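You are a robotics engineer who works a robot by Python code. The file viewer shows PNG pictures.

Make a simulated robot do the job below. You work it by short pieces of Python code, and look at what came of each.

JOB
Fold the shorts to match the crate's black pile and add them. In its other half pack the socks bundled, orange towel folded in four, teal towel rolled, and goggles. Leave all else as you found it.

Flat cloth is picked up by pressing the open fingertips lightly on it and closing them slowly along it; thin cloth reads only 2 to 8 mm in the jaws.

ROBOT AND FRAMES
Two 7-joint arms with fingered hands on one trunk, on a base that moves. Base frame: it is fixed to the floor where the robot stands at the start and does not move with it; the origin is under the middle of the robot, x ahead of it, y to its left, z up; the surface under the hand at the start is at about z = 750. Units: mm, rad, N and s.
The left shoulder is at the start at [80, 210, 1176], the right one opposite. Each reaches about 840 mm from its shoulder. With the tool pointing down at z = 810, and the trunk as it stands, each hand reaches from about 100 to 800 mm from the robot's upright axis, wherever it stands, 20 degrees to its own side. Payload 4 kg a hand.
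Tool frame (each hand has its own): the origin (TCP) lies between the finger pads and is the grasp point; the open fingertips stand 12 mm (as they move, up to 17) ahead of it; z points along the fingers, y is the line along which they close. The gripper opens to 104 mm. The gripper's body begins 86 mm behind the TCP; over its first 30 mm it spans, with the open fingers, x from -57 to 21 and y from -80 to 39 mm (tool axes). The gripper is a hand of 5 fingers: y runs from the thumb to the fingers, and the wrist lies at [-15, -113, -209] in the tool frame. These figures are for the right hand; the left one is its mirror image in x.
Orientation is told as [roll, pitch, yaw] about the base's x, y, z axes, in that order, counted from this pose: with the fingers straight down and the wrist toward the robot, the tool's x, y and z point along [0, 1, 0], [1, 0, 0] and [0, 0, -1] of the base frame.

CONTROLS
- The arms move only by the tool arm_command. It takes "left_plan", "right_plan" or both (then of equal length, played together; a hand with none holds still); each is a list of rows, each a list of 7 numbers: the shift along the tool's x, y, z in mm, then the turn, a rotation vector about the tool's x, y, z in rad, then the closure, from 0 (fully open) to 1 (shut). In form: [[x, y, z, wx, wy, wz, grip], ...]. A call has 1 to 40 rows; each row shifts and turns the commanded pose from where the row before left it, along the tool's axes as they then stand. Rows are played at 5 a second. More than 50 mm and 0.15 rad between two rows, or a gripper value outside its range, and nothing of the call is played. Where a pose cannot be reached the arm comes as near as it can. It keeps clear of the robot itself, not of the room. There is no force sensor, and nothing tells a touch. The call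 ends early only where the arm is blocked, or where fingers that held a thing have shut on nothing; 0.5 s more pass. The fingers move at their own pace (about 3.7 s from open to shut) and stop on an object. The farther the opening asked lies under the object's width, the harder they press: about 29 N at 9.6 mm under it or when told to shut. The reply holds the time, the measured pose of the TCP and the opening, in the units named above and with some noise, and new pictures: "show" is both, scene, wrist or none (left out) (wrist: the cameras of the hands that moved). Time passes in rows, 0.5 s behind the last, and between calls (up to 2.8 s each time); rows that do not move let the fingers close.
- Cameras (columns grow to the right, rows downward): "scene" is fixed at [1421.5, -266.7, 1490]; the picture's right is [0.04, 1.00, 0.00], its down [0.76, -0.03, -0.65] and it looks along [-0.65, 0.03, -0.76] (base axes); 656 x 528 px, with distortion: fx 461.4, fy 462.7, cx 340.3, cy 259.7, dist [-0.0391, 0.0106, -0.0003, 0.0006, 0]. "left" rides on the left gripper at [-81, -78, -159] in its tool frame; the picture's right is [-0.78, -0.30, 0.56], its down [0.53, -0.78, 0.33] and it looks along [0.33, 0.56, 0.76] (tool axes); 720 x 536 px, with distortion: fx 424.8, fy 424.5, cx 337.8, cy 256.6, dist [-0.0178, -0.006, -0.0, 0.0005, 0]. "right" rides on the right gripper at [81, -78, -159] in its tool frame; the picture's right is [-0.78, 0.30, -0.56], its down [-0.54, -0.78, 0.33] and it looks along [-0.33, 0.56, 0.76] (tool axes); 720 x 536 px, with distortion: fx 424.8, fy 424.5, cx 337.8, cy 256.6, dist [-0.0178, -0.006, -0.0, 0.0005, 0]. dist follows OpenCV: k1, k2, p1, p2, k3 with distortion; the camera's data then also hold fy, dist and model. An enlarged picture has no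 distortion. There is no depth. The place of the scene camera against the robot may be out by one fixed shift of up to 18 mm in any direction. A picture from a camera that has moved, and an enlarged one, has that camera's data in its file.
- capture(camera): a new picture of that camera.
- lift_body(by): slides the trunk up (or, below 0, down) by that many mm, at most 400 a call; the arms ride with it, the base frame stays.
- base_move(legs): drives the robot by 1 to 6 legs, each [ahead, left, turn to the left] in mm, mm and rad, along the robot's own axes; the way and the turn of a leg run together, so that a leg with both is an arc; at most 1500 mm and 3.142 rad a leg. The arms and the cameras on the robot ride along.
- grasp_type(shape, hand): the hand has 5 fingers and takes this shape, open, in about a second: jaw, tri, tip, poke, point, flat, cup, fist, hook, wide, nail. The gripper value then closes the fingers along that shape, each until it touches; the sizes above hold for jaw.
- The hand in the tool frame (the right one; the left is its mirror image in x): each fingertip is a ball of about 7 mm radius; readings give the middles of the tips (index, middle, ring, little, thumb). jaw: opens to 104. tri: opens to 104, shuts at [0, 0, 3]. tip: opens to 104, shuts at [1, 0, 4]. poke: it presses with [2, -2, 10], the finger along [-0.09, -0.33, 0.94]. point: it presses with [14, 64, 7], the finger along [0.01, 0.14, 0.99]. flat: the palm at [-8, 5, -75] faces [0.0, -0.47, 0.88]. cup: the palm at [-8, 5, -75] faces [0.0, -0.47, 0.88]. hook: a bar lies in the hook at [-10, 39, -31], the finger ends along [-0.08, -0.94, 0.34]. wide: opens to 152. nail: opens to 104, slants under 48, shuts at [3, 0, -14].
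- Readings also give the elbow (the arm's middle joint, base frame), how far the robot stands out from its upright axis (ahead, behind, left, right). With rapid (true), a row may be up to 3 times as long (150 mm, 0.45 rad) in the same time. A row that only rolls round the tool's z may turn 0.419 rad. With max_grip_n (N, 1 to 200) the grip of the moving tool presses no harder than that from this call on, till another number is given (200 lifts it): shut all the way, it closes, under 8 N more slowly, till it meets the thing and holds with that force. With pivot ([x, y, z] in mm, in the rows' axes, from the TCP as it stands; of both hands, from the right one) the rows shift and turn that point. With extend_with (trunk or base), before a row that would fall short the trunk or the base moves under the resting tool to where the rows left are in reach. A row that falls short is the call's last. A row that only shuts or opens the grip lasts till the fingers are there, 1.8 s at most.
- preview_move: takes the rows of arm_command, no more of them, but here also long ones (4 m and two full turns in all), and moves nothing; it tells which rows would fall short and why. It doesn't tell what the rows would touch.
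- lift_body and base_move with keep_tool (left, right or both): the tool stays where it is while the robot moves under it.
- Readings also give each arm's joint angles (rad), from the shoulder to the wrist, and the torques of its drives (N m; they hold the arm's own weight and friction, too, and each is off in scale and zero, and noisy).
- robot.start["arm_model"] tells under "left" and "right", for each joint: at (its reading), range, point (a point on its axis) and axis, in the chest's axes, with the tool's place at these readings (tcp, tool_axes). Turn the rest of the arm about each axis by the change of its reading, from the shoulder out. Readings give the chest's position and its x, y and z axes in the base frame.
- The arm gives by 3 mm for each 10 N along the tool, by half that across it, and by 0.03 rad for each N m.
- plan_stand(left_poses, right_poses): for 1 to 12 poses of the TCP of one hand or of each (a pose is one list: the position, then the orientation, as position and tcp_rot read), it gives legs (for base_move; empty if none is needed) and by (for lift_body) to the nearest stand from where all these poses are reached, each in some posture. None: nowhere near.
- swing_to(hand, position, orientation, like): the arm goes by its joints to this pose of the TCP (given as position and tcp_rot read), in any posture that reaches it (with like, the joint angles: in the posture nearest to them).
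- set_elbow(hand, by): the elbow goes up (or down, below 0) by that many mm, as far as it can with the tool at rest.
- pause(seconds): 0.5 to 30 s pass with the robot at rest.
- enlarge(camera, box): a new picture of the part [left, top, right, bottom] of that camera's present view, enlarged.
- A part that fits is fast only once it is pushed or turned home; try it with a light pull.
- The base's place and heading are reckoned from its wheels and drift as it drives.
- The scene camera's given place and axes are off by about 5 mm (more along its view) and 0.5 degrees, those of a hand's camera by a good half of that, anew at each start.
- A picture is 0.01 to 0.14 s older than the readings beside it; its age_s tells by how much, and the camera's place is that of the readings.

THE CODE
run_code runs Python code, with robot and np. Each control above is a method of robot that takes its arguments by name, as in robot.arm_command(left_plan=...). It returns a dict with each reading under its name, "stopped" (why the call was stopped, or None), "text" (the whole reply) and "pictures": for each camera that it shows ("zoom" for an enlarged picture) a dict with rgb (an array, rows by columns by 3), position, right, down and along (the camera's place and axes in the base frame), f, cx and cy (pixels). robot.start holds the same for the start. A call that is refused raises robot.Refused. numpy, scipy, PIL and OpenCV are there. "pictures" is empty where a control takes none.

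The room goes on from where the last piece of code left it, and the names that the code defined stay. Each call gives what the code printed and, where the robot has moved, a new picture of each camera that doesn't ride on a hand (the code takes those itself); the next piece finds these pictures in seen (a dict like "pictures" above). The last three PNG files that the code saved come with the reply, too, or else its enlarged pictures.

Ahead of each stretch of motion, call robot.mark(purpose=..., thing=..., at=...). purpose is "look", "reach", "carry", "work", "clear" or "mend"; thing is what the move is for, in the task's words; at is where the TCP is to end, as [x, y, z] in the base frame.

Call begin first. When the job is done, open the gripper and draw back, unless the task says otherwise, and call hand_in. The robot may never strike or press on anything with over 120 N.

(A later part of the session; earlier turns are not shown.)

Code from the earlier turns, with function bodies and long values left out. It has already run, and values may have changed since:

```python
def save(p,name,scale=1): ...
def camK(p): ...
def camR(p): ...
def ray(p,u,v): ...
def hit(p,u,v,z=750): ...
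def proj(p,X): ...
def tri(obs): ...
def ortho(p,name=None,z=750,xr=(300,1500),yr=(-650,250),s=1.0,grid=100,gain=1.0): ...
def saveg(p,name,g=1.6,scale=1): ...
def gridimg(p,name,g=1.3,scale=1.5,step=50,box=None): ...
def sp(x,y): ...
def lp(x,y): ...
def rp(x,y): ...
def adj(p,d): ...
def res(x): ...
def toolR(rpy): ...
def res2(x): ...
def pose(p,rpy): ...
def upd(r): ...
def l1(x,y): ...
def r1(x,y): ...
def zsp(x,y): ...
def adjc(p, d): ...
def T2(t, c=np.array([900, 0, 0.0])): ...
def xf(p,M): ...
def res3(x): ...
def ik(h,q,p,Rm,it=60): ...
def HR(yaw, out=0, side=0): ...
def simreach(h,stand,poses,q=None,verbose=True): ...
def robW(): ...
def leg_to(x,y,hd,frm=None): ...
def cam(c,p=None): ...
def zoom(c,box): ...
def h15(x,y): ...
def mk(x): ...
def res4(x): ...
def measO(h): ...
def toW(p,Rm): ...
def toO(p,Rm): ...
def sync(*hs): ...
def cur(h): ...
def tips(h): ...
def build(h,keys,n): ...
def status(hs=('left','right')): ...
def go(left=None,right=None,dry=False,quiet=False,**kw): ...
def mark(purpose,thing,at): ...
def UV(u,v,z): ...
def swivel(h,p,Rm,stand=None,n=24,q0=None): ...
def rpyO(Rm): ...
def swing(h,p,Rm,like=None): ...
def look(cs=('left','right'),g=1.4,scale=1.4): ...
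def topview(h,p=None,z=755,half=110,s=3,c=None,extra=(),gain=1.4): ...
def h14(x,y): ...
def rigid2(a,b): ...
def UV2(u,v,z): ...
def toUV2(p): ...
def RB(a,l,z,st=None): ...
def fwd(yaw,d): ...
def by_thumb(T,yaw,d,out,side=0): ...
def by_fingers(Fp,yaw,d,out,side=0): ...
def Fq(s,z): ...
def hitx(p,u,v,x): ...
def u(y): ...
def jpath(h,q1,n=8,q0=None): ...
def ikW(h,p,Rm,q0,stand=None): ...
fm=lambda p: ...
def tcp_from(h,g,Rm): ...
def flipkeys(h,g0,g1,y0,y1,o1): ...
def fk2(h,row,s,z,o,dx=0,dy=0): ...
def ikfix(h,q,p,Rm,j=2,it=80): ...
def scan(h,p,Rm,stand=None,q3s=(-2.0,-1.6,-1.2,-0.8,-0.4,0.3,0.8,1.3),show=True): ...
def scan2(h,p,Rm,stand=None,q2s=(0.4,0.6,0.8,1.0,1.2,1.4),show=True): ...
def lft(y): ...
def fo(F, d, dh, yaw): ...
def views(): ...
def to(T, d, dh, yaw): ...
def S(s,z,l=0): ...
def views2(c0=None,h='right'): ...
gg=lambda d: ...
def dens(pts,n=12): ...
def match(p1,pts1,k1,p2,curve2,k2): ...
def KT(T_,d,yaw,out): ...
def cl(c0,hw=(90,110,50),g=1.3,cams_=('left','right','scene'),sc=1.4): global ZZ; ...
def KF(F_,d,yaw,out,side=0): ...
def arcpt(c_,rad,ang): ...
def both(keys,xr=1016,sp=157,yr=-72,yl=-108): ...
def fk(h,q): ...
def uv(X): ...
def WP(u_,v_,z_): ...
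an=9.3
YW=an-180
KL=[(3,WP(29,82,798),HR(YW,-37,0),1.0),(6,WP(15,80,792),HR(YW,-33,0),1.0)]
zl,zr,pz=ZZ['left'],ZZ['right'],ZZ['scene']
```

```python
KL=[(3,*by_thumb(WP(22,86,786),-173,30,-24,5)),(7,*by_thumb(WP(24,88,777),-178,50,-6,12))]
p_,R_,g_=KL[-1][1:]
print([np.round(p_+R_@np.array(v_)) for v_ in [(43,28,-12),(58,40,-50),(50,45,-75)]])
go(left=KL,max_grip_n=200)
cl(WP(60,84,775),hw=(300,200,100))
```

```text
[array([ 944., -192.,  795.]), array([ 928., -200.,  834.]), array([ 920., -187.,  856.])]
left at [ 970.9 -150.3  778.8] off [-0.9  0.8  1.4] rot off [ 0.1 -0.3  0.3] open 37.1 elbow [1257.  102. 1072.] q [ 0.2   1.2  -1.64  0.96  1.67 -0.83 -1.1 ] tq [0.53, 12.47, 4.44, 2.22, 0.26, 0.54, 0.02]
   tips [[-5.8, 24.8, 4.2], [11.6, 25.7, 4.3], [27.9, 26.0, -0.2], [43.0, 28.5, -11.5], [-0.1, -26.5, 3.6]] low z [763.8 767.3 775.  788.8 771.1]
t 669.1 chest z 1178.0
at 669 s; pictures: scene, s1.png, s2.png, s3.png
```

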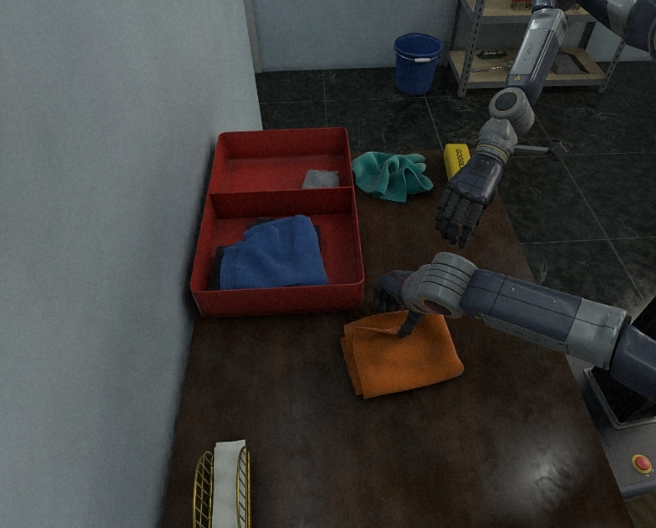

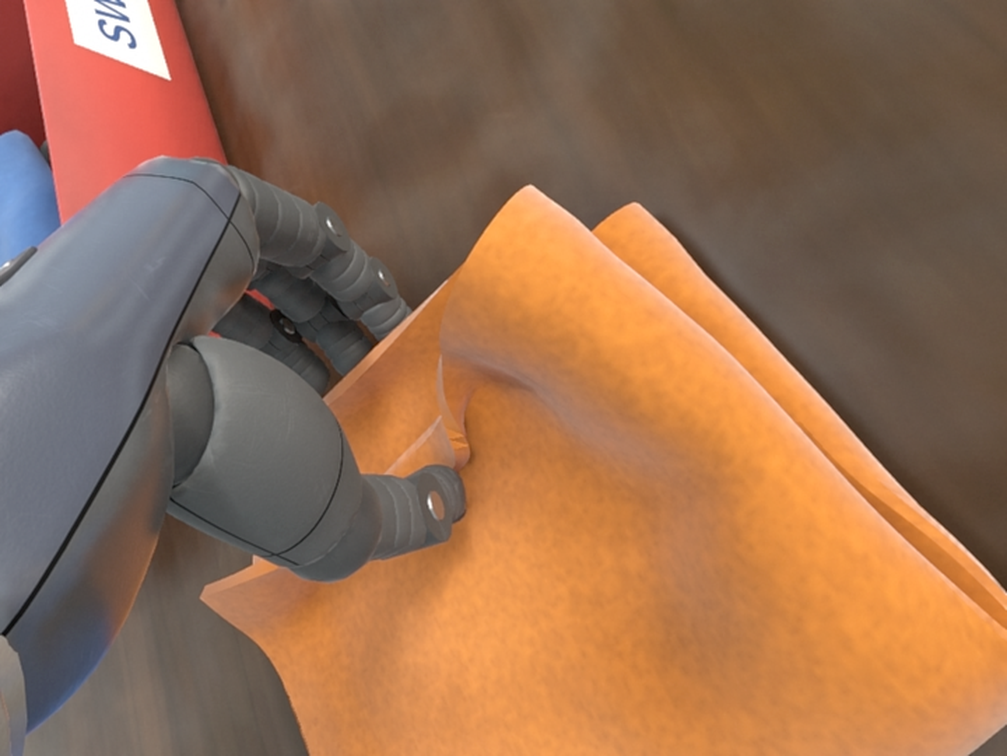

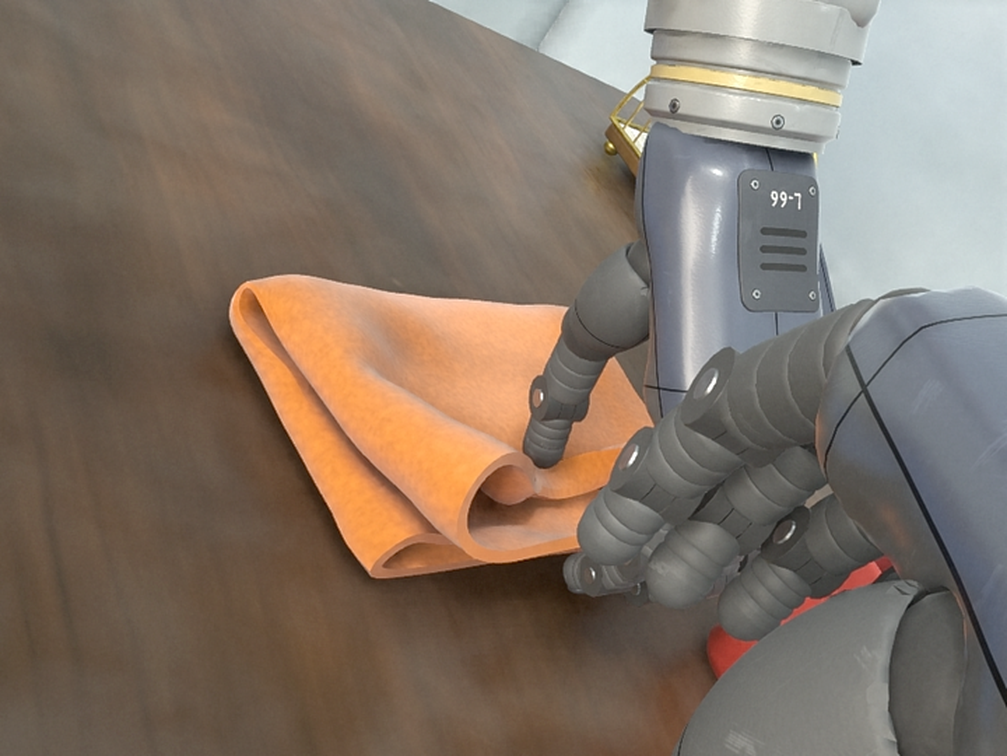

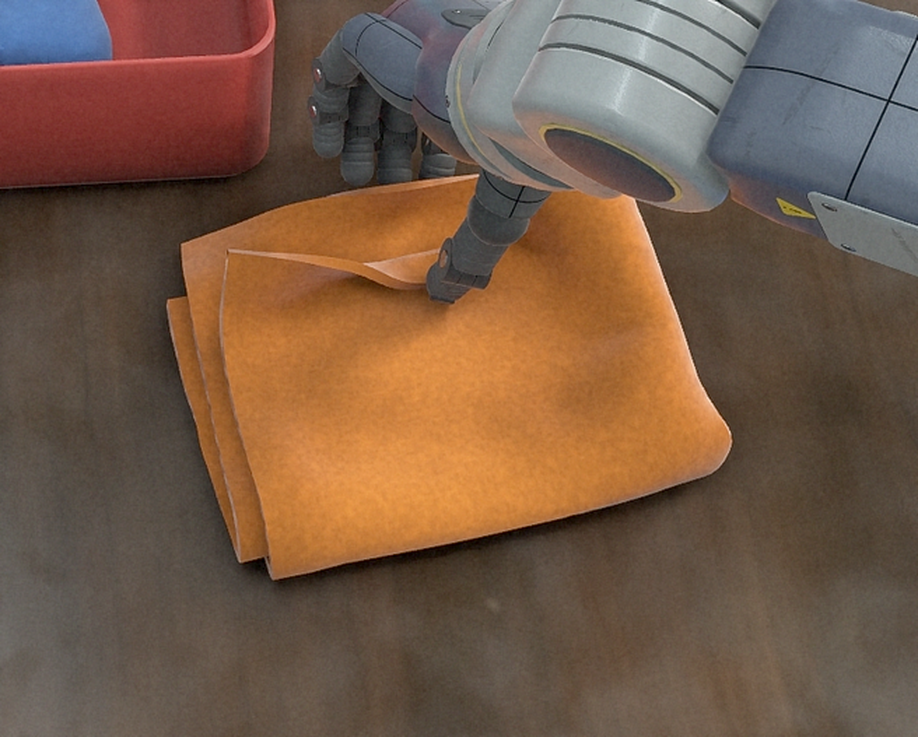

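```python
mark('clear','orange towel',(1130,-130,880))
p_,R_=cur('left')[:2]
KL=[(2,p_+[-3,2,22],R_,gg(50)),(4,p_+[5,6,60],HR(-175,-3,10),gg(50)),(12,(1150,-120,880),HR(-150,15,0),gg(50))]
go(left=KL)
cl(WP(60,84,770),hw=(200,200,90))
```

```text
left at [1150.5 -118.7  880.5] off [0.5 1.3 0.5] rot off [0.2 0.1 0.2] open 38.0 elbow [1393.  238. 1058.] q [ 0.91  1.16 -1.5   1.3   1.92 -0.95 -1.05] tq [0.36, 11.17, 5.12, 3.17, 0.57, 0.48, 0.03]
   tips [[-5.8, 24.8, 4.2], [11.6, 25.7, 4.3], [27.9, 26.0, -0.2], [43.0, 28.5, -11.5], [0.2, -26.6, 3.2]] low z [875.9 876.  880.3 891.8 863.5]
t 672.2 chest z 1178.3
at 672 s; pictures: scene, s1.png, s2.png, s3.png
```

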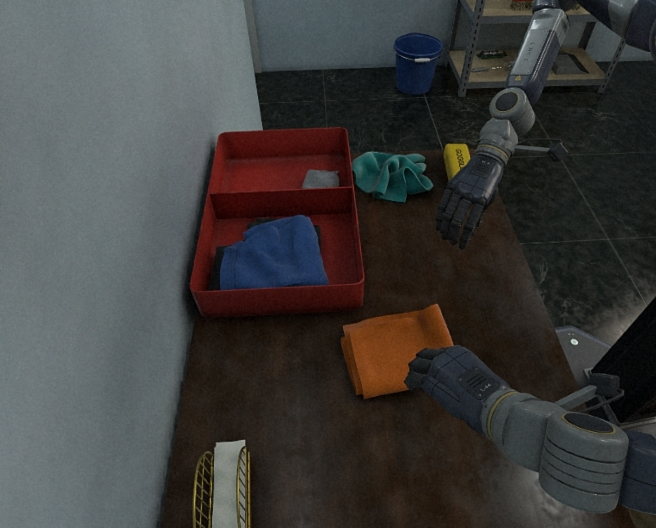

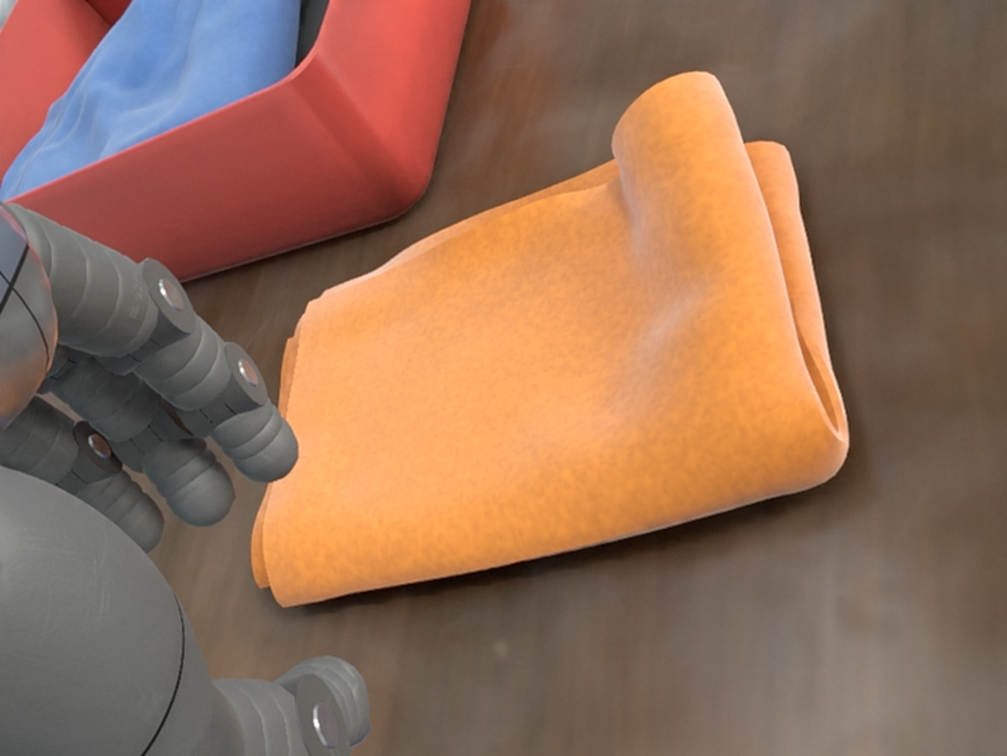

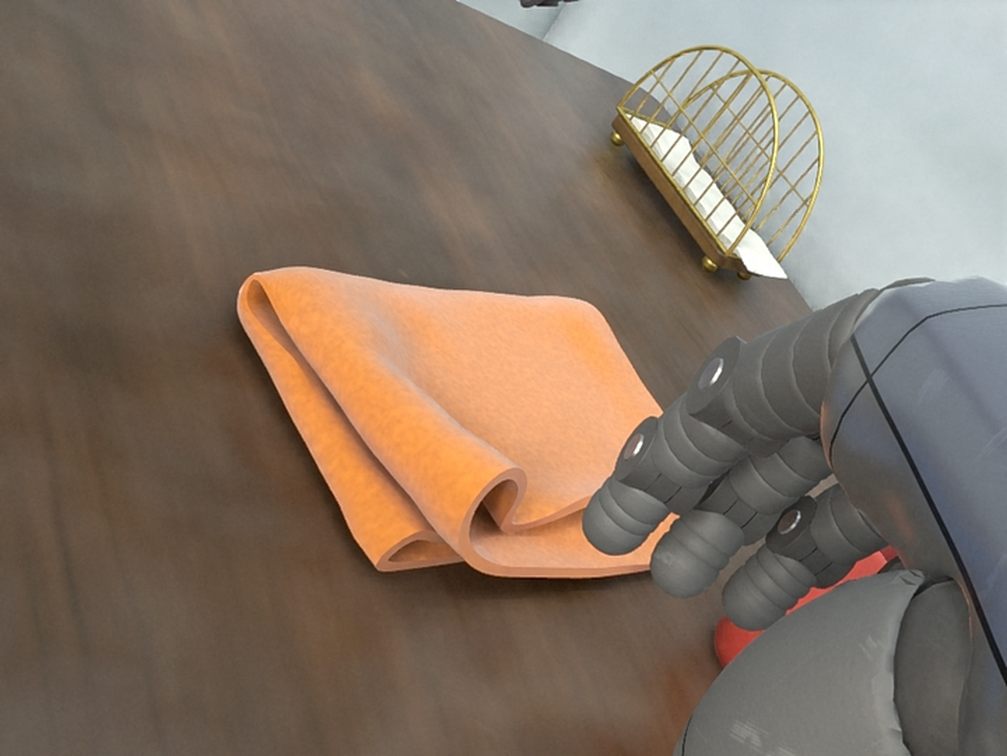

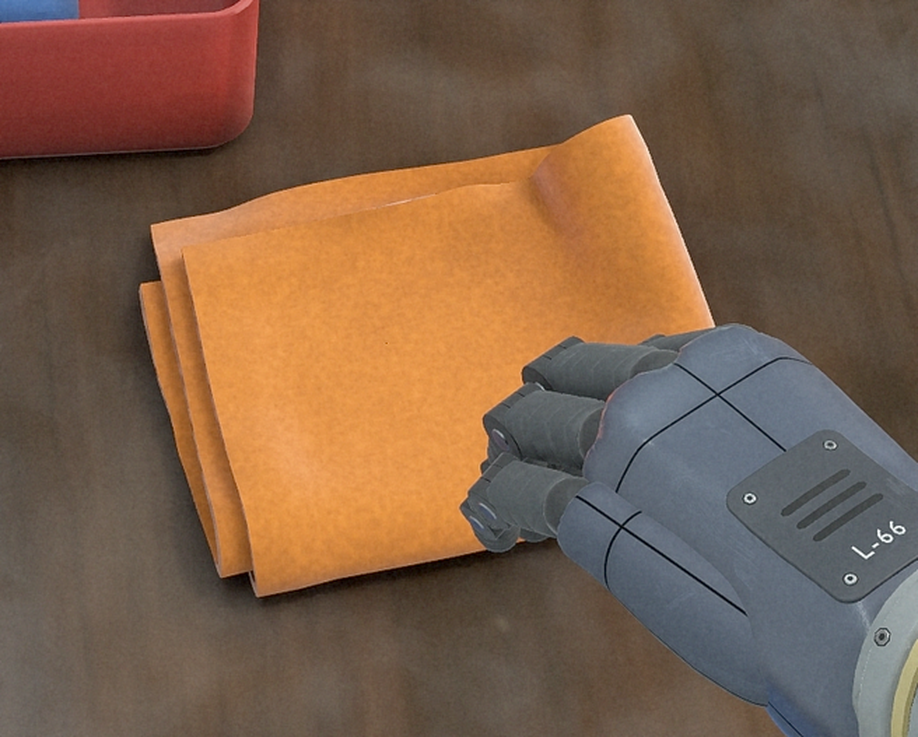

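```python
zl,zr,pz=ZZ['left'],ZZ['right'],ZZ['scene']
for nm,q_,z_ in [('B',(151,225),763),('C',(183,248),768),('A',(140,285),760),('mid B',(400,168),764),('fold far',(260,596),763),('fold far in',(220,576),763)]: print(nm,uv(hit(pz,q_[0]/1.4,q_[1]/1.4,z_)))
for nm,q_,z_ in [('low tube',(787,146),762),('fold near',(846,450),765),('fold mid',(600,541),763),('near mid',(822,330),760)]: print(nm,uv(hit(zl,q_[0]/1.4,q_[1]/1.4,z_)))
for nm,q_,z_ in [('low tube',(378,568),758),('near mid',(305,440),758),('fold near',(238,305),763)]: print('R',nm,uv(hit(zr,q_[0]/1.4,q_[1]/1.4,z_)))
print('top tube',uv(tri([(zl,706/1.4,72/1.4),(zr,465/1.4,520/1.4)])[0]),uv(tri([(pz,630/1.4,116/1.4),(zr,470/1.4,510/1.4)])[0]))
```

```text
B [-22.2  -6.1 763. ]
C [ -7.4   2.3 768. ]
A [-6.00e-01 -1.47e+01  7.60e+02]
mid B [-26.6  87.5 764. ]
fold far [120.8  -0.9 763. ]
fold far in [111.7 -11.9 763. ]
low tube [ -3.8 176.  762. ]
fold near [108.4 174.9 765. ]
fold mid [119.4 110.6 763. ]
near mid [ 66.8 174.5 760. ]
R low tube [ -7.  178.9 758. ]
R near mid [ 44.6 179.6 758. ]
R fold near [100.2 181.  763. ]
top tube [-14.2 165.5 790.4] [-12.6 166.7 792.2]
at 672 s; pictures: none, as the robot has not moved
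```

```python
YR=an-90
mark('reach','orange towel',WP(56,160,768))
KR=[(9,*fo(WP(56,132,835),68,-20,YR+6)),(12,*fo(WP(56,128,792),68,-17,YR)),(15,*fo(WP(56,128,772),68,-15.5,YR))]
go(right=KR,dry=True)
```

```text
right max step 30.7 rot 0.076
every row is in reach
right fingertips at the last pose, as now bent (base frame): [[1056.0, -93.0, 772.0], [1039.0, -97.0, 772.0], [1023.0, -100.0, 775.0], [1008.0, -102.0, 788.0], [1038.0, -31.0, 758.0]]
right model: max err 0.1 lowest elbow [679.  81. 988.] last elbow [679.  81. 988.] q [ 0.27  0.87 -1.77  1.52 -0.03 -1.29  1.58]
at 672 s; pictures: scene
```

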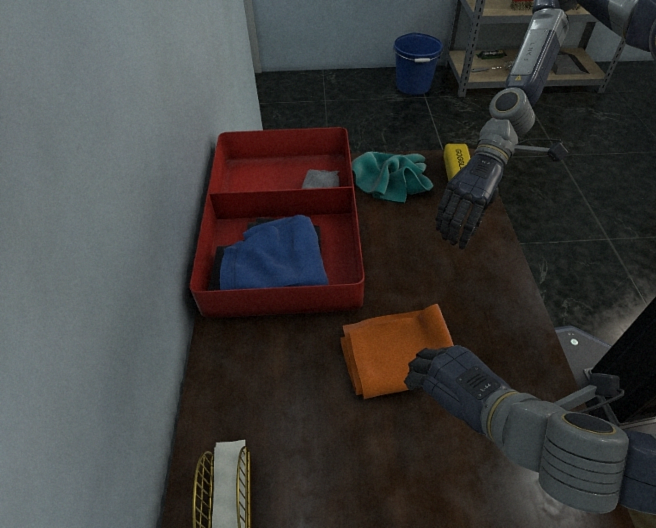

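```python
go(right=KR)
cl(WP(56,165,768),hw=(150,200,90))
```

```text
right at [1018.   -72.1  770.2] off [ 1.4 -0.1  2.1] rot off [-0.2  0.1 -0.2] open 52.6 elbow [680.  76. 991.] q [ 0.26  0.88 -1.78  1.54 -0.02 -1.31  1.6 ] tq [-0.19, 8.04, 4.81, 3.71, -0.42, -0.05, -0.01]
   tips [[6.2, 33.3, 4.1], [-10.6, 34.6, 3.8], [-27.8, 34.6, -0.8], [-43.0, 35.8, -11.8], [0.5, -34.4, 3.1]] low z [766.9 767.5 772.1 783.1 752.2]
t 675.6 chest z 1177.7
at 676 s; pictures: scene, s1.png, s2.png, s3.png
```

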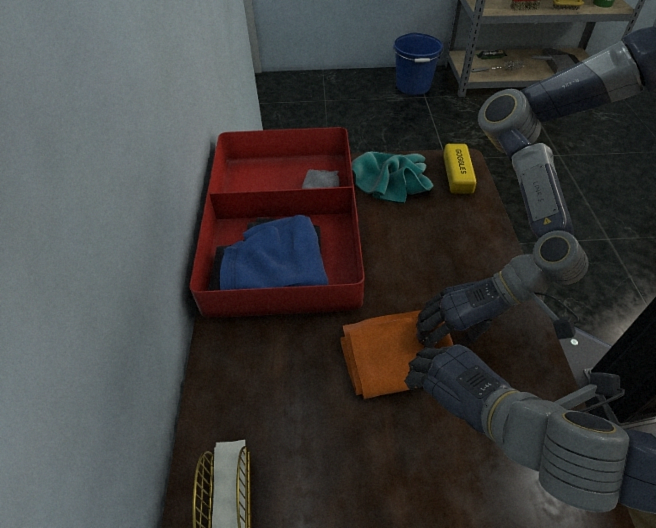

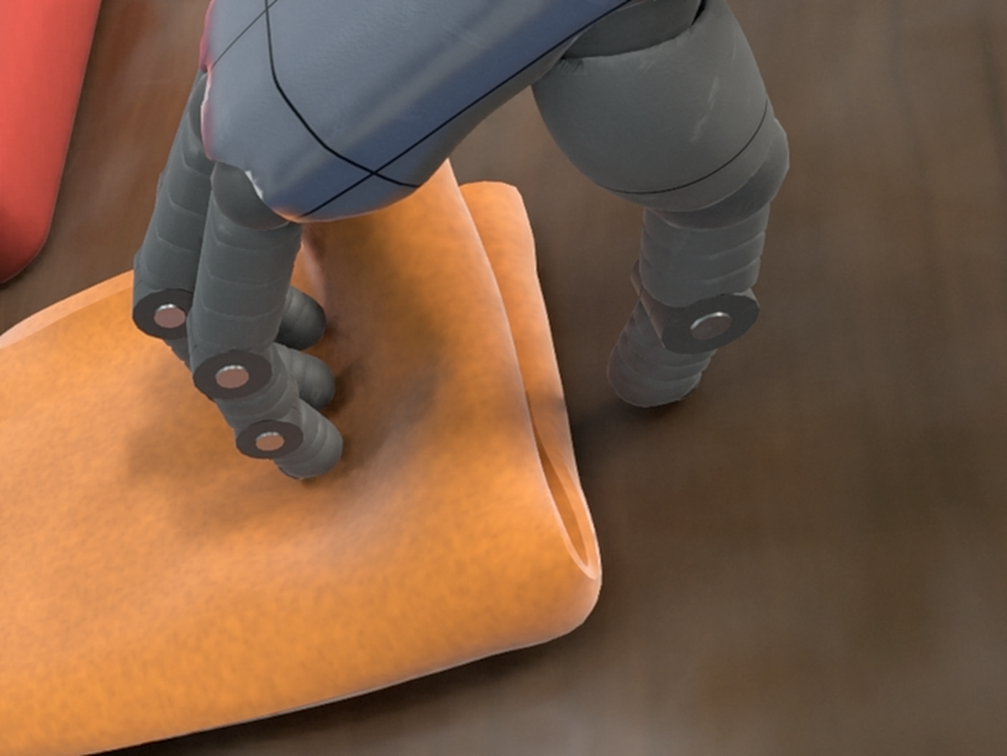

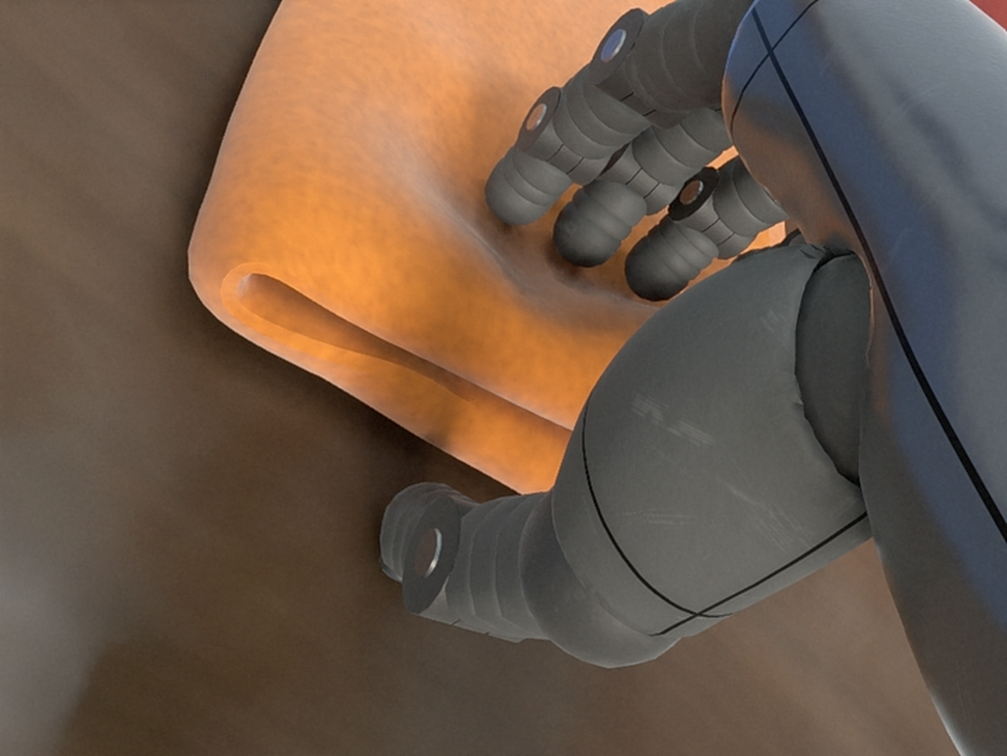

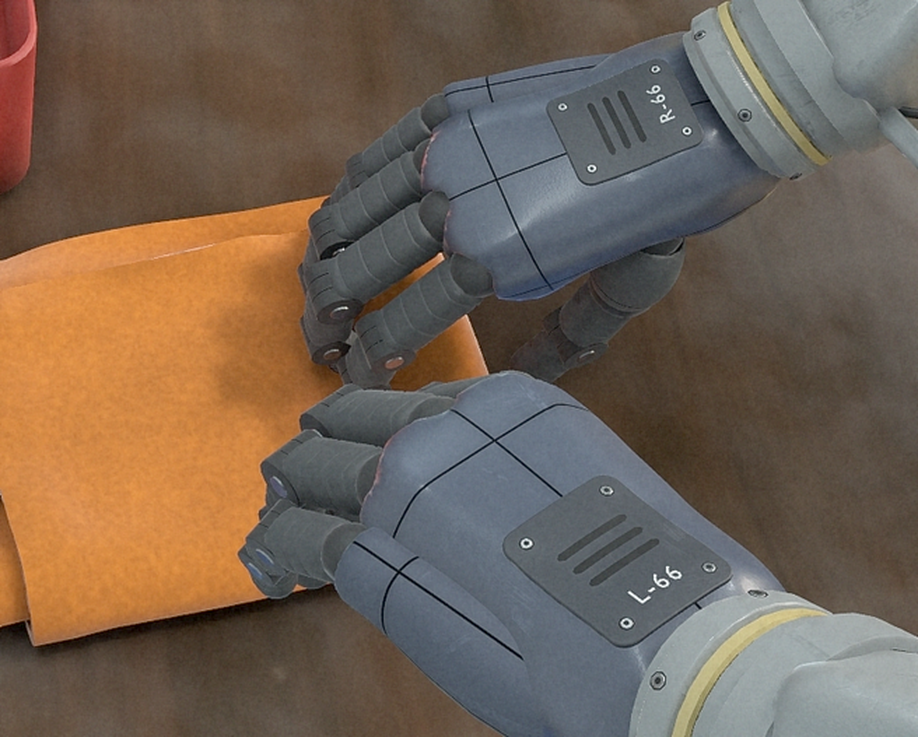

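```python
F0=WP(56,128,770)
KR=[(1,*fo(F0,66,-14,YR)),(4,*fo(F0,51,-13.5,YR)),(7,*fo(F0,36,-13,YR))]
p_,R_,g_=fo(F0+[0,0,2],30,-13,YR)
KR+=[(9,p_,R_,g_),(10,p_,R_,1.0),(11,p_+[0,0,1],R_,1.0),(12,p_+[0,0,2],R_,1.0)]
go(right=KR,max_grip_n=14)
cl(WP(56,145,770),hw=(150,200,90))
```

```text
right at [1019.9  -90.7  771.2] off [ 0.3 -0.1  0.1] rot off [0.1 0.1 0.2] open 12.8 elbow [681.  81. 984.] q [ 0.26  0.85 -1.88  1.48 -0.3  -1.3   1.76] tq [0.39, 8.29, 4.83, 4.43, -0.65, -0.41, 0.02]
   tips [[6.0, 14.7, 4.0], [-10.8, 14.1, 4.3], [-28.0, 8.3, 0.8], [-42.9, 10.9, -11.7], [0.4, -5.6, 0.9]] low z [766.9 766.4 767.1 779.5 761. ]
t 679.7 chest z 1177.1
at 680 s; pictures: scene, s1.png, s2.png, s3.png
```

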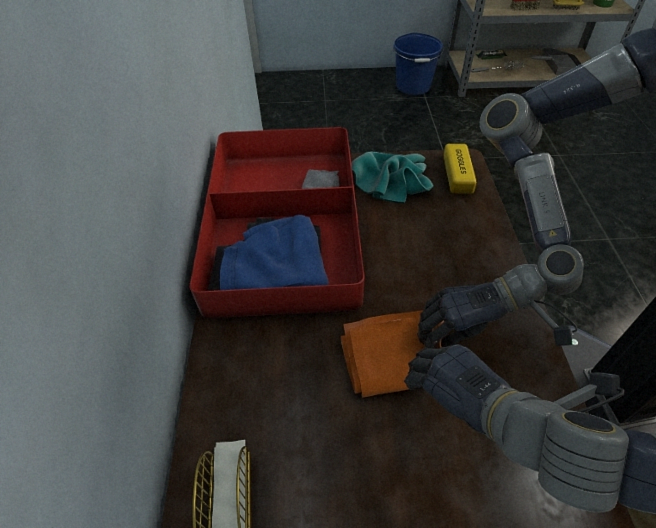

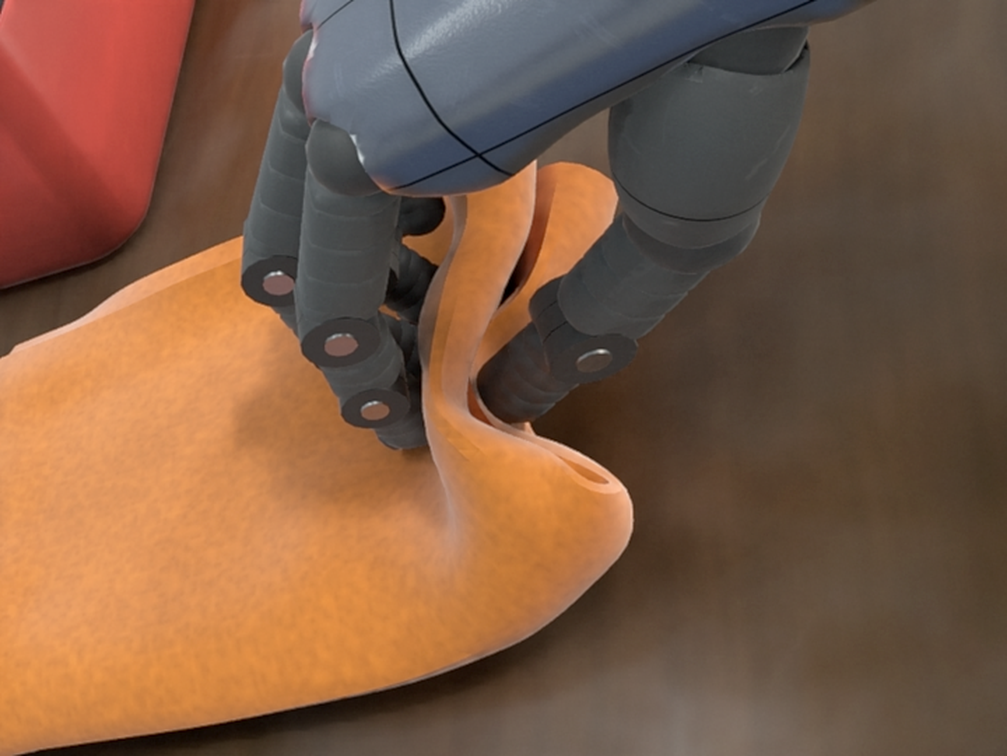

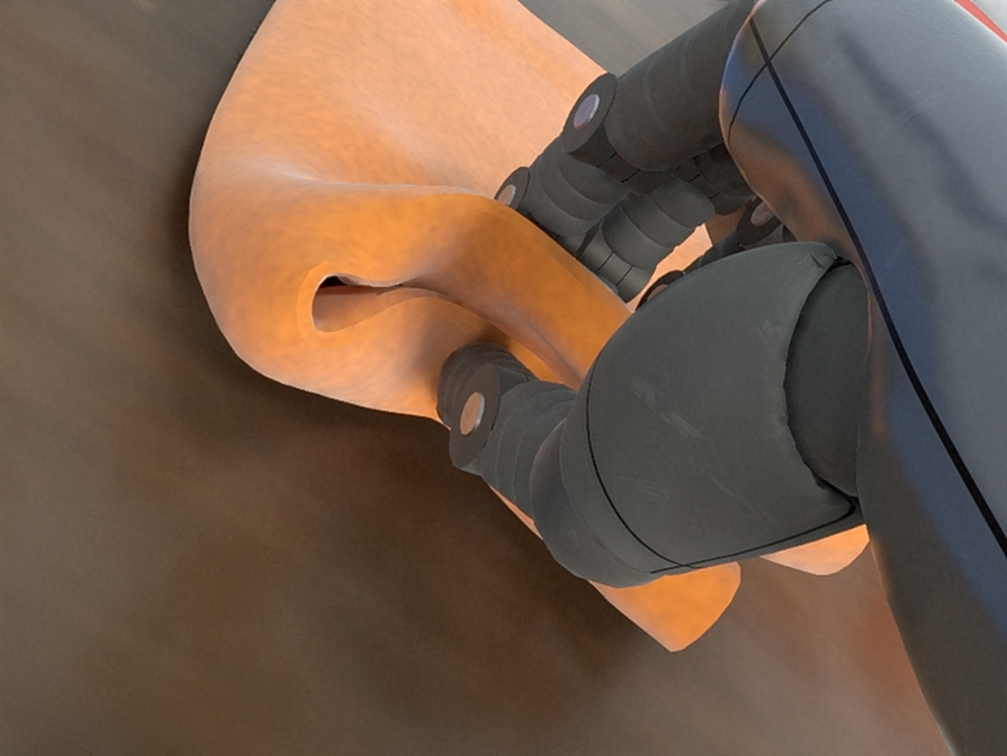

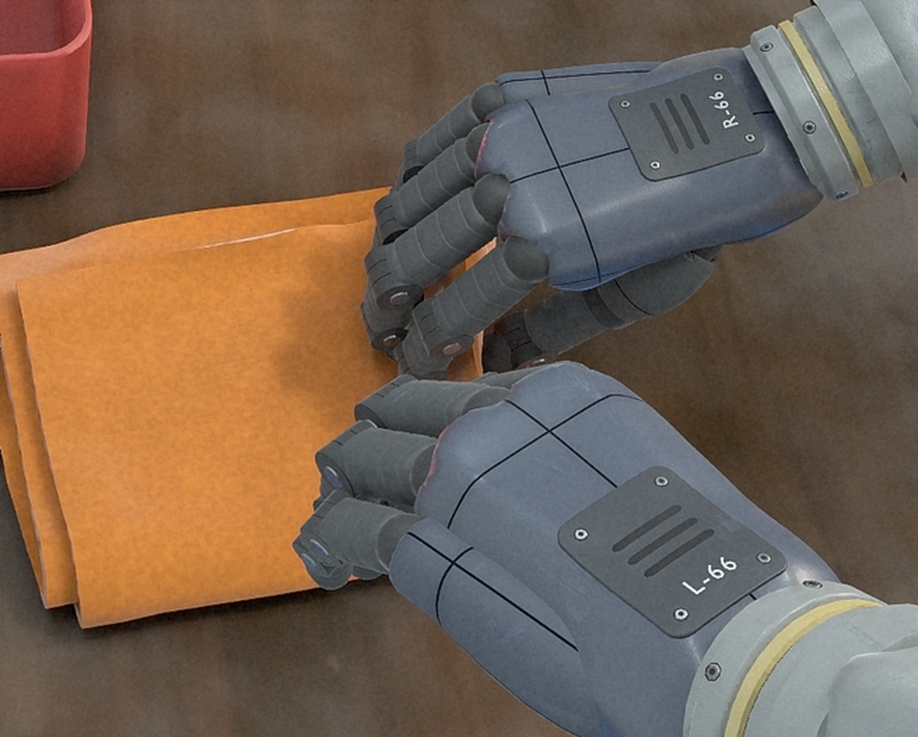

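```python
mark('carry','orange towel',(598,-365,780))
KR=[(4,(1020,-100,815),HR(YR,27),1.0),(9,(1010,-135,900),HR(-82,28),1.0),(16,(930,-175,1000),HR(-86,28),1.0)]
KL=[(6,(1180,-110,895),HR(-150,20),gg(50)),(16,(1170,-90,930),HR(-150,35),gg(50))]
go(left=KL,right=KR,dry=True)
go(left=KL,right=KR)
cl((930,-200,920),hw=(200,330,110))
```

```text
left max step 7.7 rot 0.026
right max step 21.6 rot 0.010
every row is in reach
left fingertips at the last pose, as now bent (base frame): [[1174.0, -82.0, 942.0], [1183.0, -96.0, 942.0], [1193.0, -110.0, 946.0], [1205.0, -120.0, 957.0], [1214.0, -64.0, 913.0]]
right fingertips at the last pose, as now bent (base frame): [[968.0, -182.0, 1002.0], [951.0, -183.0, 1003.0], [934.0, -179.0, 1003.0], [918.0, -176.0, 1016.0], [961.0, -162.0, 996.0]]
left model: max err 0.2 lowest elbow [1389.  301. 1006.] last elbow [1389.  301. 1006.] q [ 1.12  0.98 -1.36  1.37  2.12 -1.07 -1.31]
right model: max err 0.2 lowest elbow [681.  80. 987.] last elbow [ 606.   52. 1080.] q [ 0.52  1.24 -1.5   1.83  0.17 -1.42  1.33]
left at [1168.8  -88.9  931.1] off [-1.2  1.1  1.1] rot off [-0.   0.   0.3] open 38.0 elbow [1387.  306. 1006.] q [ 1.14  0.98 -1.36  1.4   2.12 -1.06 -1.3 ] tq [0.34, 8.87, 4.81, 4.22, 0.95, 0.37, -0.02]
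   tips [[-5.8, 24.8, 4.2], [11.6, 25.7, 4.3], [27.9, 26.0, -0.2], [43.0, 28.5, -11.5], [0.2, -26.6, 3.2]] low z [934.9 935.3 939.2 949.9 906.2]
right at [ 929.9 -174.6  999.9] off [-0.1  0.4 -0.1] rot off [-0.  -0.2  0. ] open 8.8 elbow [ 605.   52. 1079.] q [ 0.51  1.24 -1.49  1.84  0.17 -1.44  1.34] tq [0.34, 10.23, 6.89, 2.34, -0.92, 0.5, 0.03]
   tips [[5.0, 14.0, 4.3], [-10.9, 12.0, 3.7], [-29.2, 5.8, -0.7], [-43.4, 8.1, -12.2], [0.4, -6.8, 1.6]] low z [ 995.7  995.2  996.2 1007.4  988.3]
t 684.1 chest z 1177.0
at 685 s; pictures: scene, s1.png, s2.png, s3.png
```

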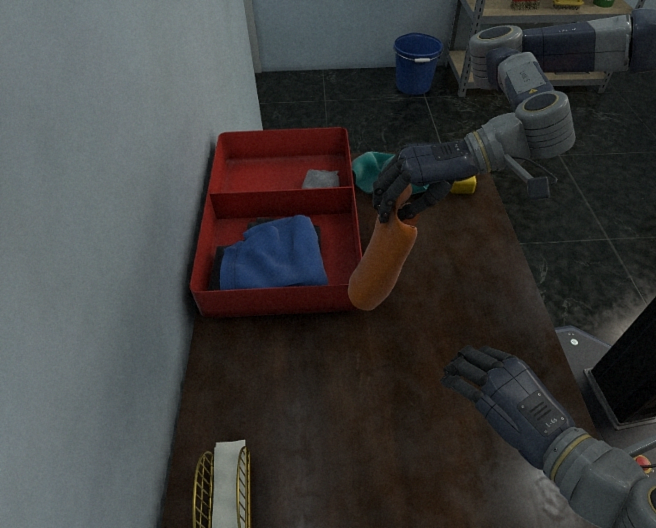

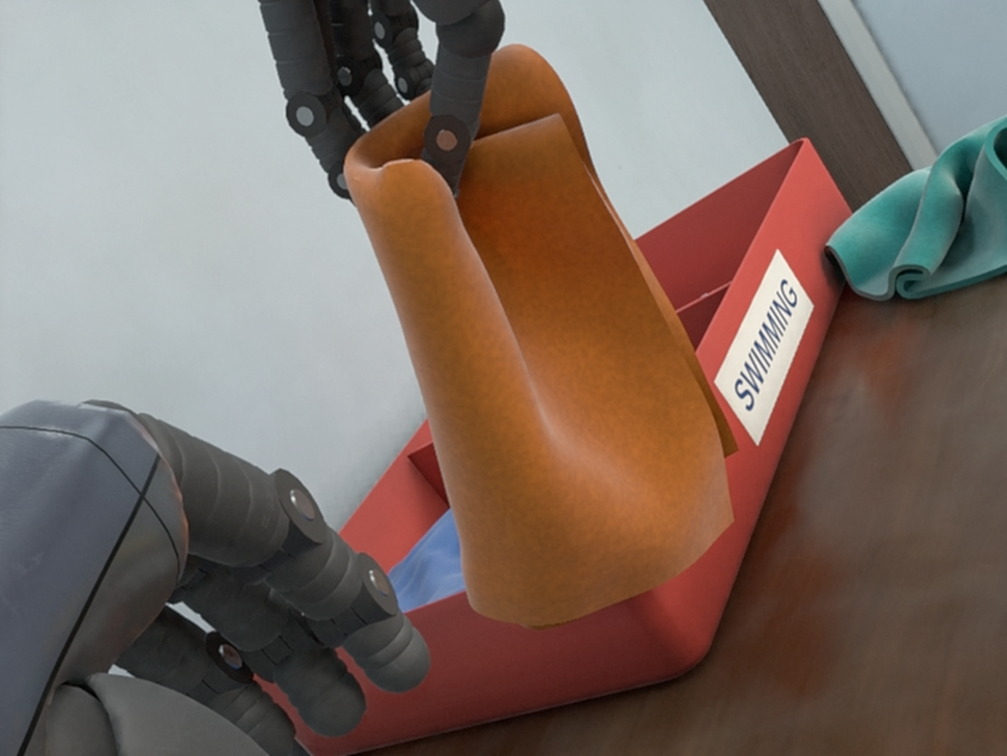

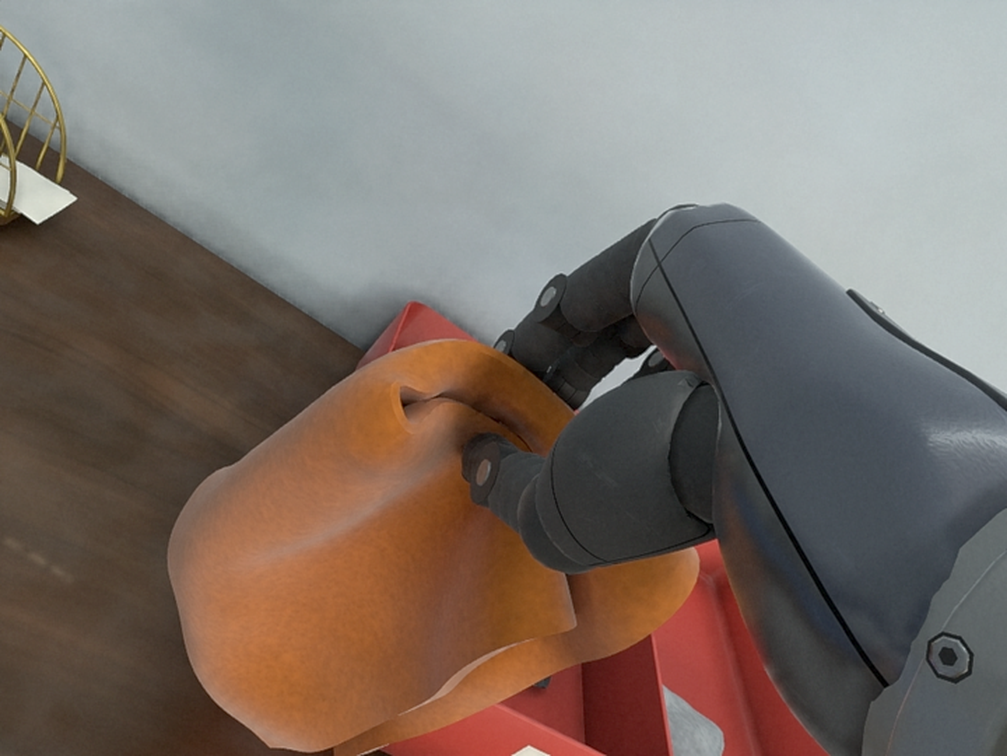

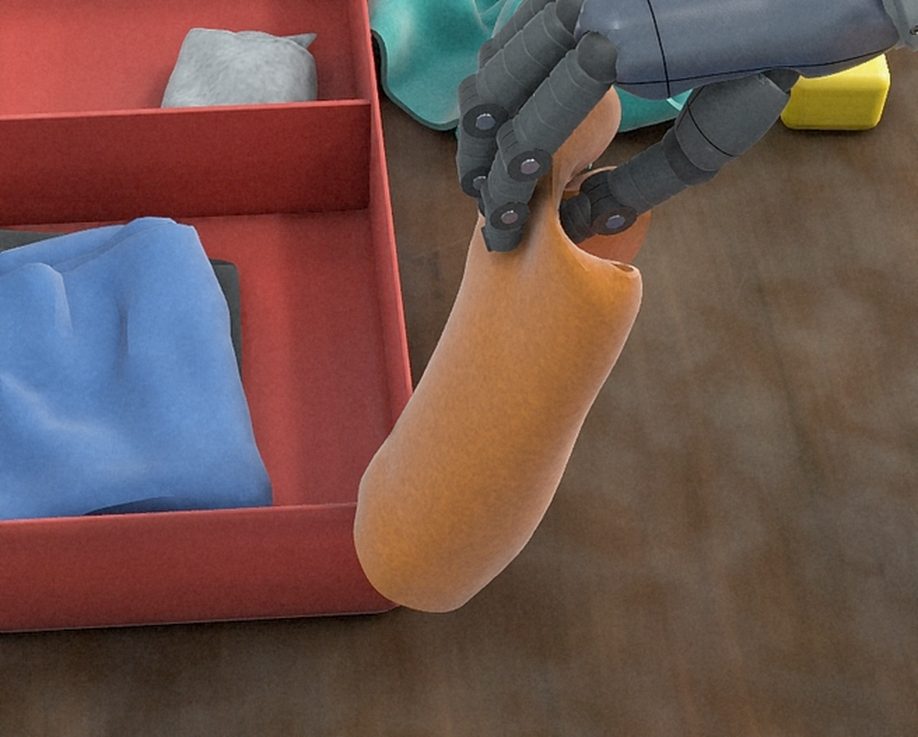

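```python
zl,zr,pz=ZZ['left'],ZZ['right'],ZZ['scene']
P0=cur('right')[0]
def rel(t_): return np.round(t_[0]-P0),np.round(t_[1],1)
print('low tube end',rel(tri([(zl,560/1.4,115/1.4),(zr,576/1.4,627/1.4)])))
print('D',rel(tri([(zl,732/1.4,522/1.4),(zr,272/1.4,748/1.4)])))
print('fold bottom',rel(tri([(zl,490/1.4,615/1.4),(pz,410/1.4,610/1.4)])),rel(tri([(zl,490/1.4,615/1.4),(zr,170/1.4,560/1.4)])))
print('fold bottom2',rel(tri([(zl,468/1.4,590/1.4),(pz,356/1.4,535/1.4)])))
print('kink',rel(tri([(zl,398/1.4,162/1.4),(pz,624/1.4,268/1.4)])))
pz=zoom('scene',[205,120,365,240]); saveg(pz,'s3.png',1.3,1.6)
for q_ in []: pass
```

```text
low tube end (array([-40.,  37., -14.]), array([1., 1.]))
D (array([ -26.,    8., -191.]), array([1.3, 1.3]))
fold bottom (array([  67.,  -47., -142.]), array([0.1, 0.1])) (array([  62.,  -32., -147.]), array([15.8, 15.8]))
fold bottom2 (array([  41.,  -69., -137.]), array([5.8, 5.8]))
kink (array([36., 23., 11.]), array([0.1, 0.1]))
at 685 s; pictures: s3.png
```

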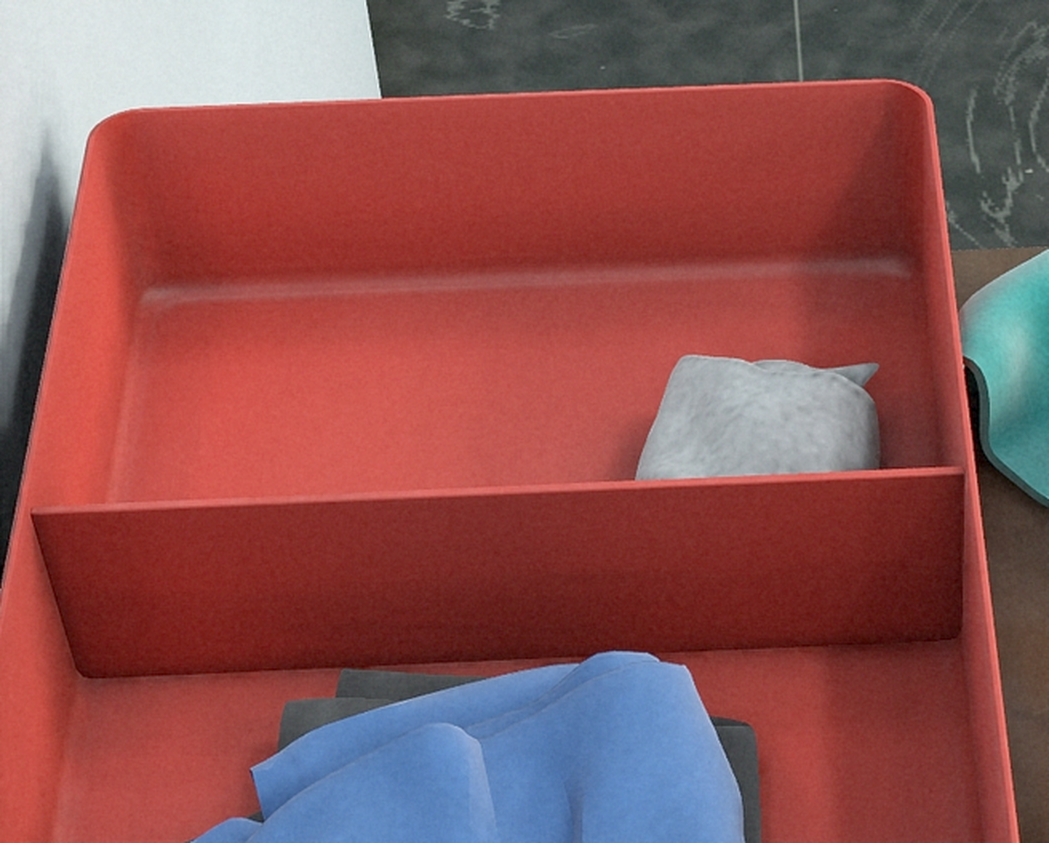

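```python
KR=[(3,(900,-195,1045),HR(-87,29),1.0),(14,(625,-385,1052),HR(-90,33),1.0),(18,(582,-432,1035),HR(-90,35),1.0),(23,(582,-438,960),HR(-90,36),1.0)]
KL=[(4,(1140,-100,950),HR(-150,35),gg(50)),(18,(900,-230,1010),HR(-150,25),gg(50)),(23,(900,-230,1010),HR(-150,25),gg(50))]
go(left=KL,right=KR,dry=True)
```

```text
left max step 27.4 rot 0.012
right max step 36.7 rot 0.009
every row is in reach
left fingertips at the last pose, as now bent (base frame): [[907.0, -232.0, 1018.0], [916.0, -246.0, 1018.0], [926.0, -260.0, 1022.0], [937.0, -271.0, 1034.0], [951.0, -212.0, 997.0]]
right fingertips at the last pose, as now bent (base frame): [[628.0, -456.0, 965.0], [611.0, -455.0, 964.0], [594.0, -448.0, 964.0], [579.0, -443.0, 975.0], [622.0, -437.0, 956.0]]
left model: max err 0.2 lowest elbow [1390.  299. 1008.] last elbow [1262.   86. 1129.] q [ 0.2   1.42 -1.39  0.96  1.97 -0.69 -0.72]
right model: max err 0.2 lowest elbow [ 602.   50. 1090.] last elbow [ 558.   76. 1095.] q [ 0.7   1.3  -1.38  0.55  1.46 -0.17 -0.19]
at 685 s; pictures: scene
```

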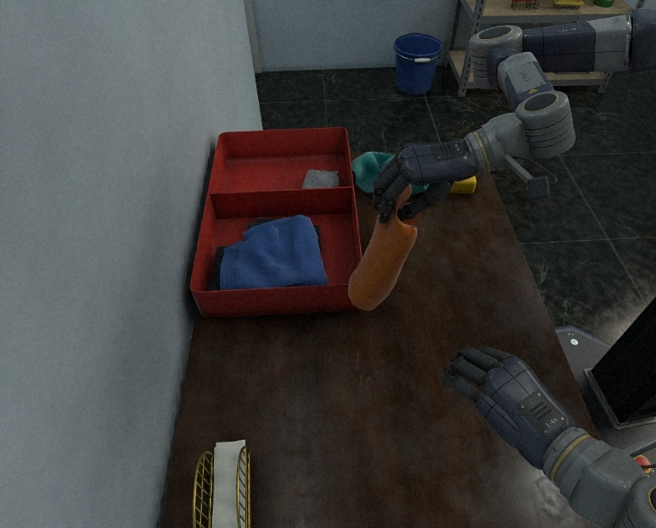

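```python
go(left=KL,right=KR)
```

```text
left at [ 899.3 -229.7 1011.3] off [-0.7  0.3  1.3] rot off [0.1 0.2 0.1] open 38.0 elbow [1265.   88. 1130.] q [ 0.22  1.43 -1.4   0.99  1.96 -0.68 -0.7 ] tq [0.73, 13.26, 5.62, 1.98, 0.37, 0.87, -0.05]
   tips [[-5.8, 24.8, 4.2], [11.6, 25.7, 4.3], [27.9, 26.0, -0.2], [43.0, 28.5, -11.5], [0.2, -26.6, 3.2]] low z [1011.  1011.3 1015.4 1026.7  990.1]
right at [ 580.  -439.7  959.1] off [-2.  -1.7 -0.9] rot off [ 0.1 -0.3  0.1] open 8.8 elbow [ 553.   77. 1096.] q [ 0.72  1.31 -1.39  0.57  1.43 -0.17 -0.15] tq [0.44, 16.6, 4.72, 2.6, 0.06, 2.07, 0.01]
   tips [[5.0, 14.0, 4.3], [-10.9, 12.0, 3.7], [-29.2, 5.8, -0.7], [-43.4, 8.1, -12.2], [1.3, -6.2, 0.7]] low z [956.9 956.1 955.9 966.5 947.9]
t 690.5 chest z 1177.0
at 691 s; pictures: scene
```

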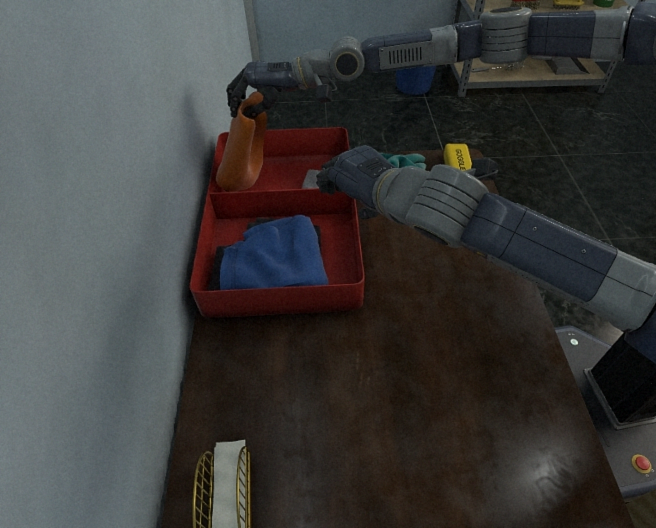

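```python
cl((580,-450,830),hw=(120,330,75))
```

```text
at 691 s; pictures: s1.png, s2.png, s3.png
```

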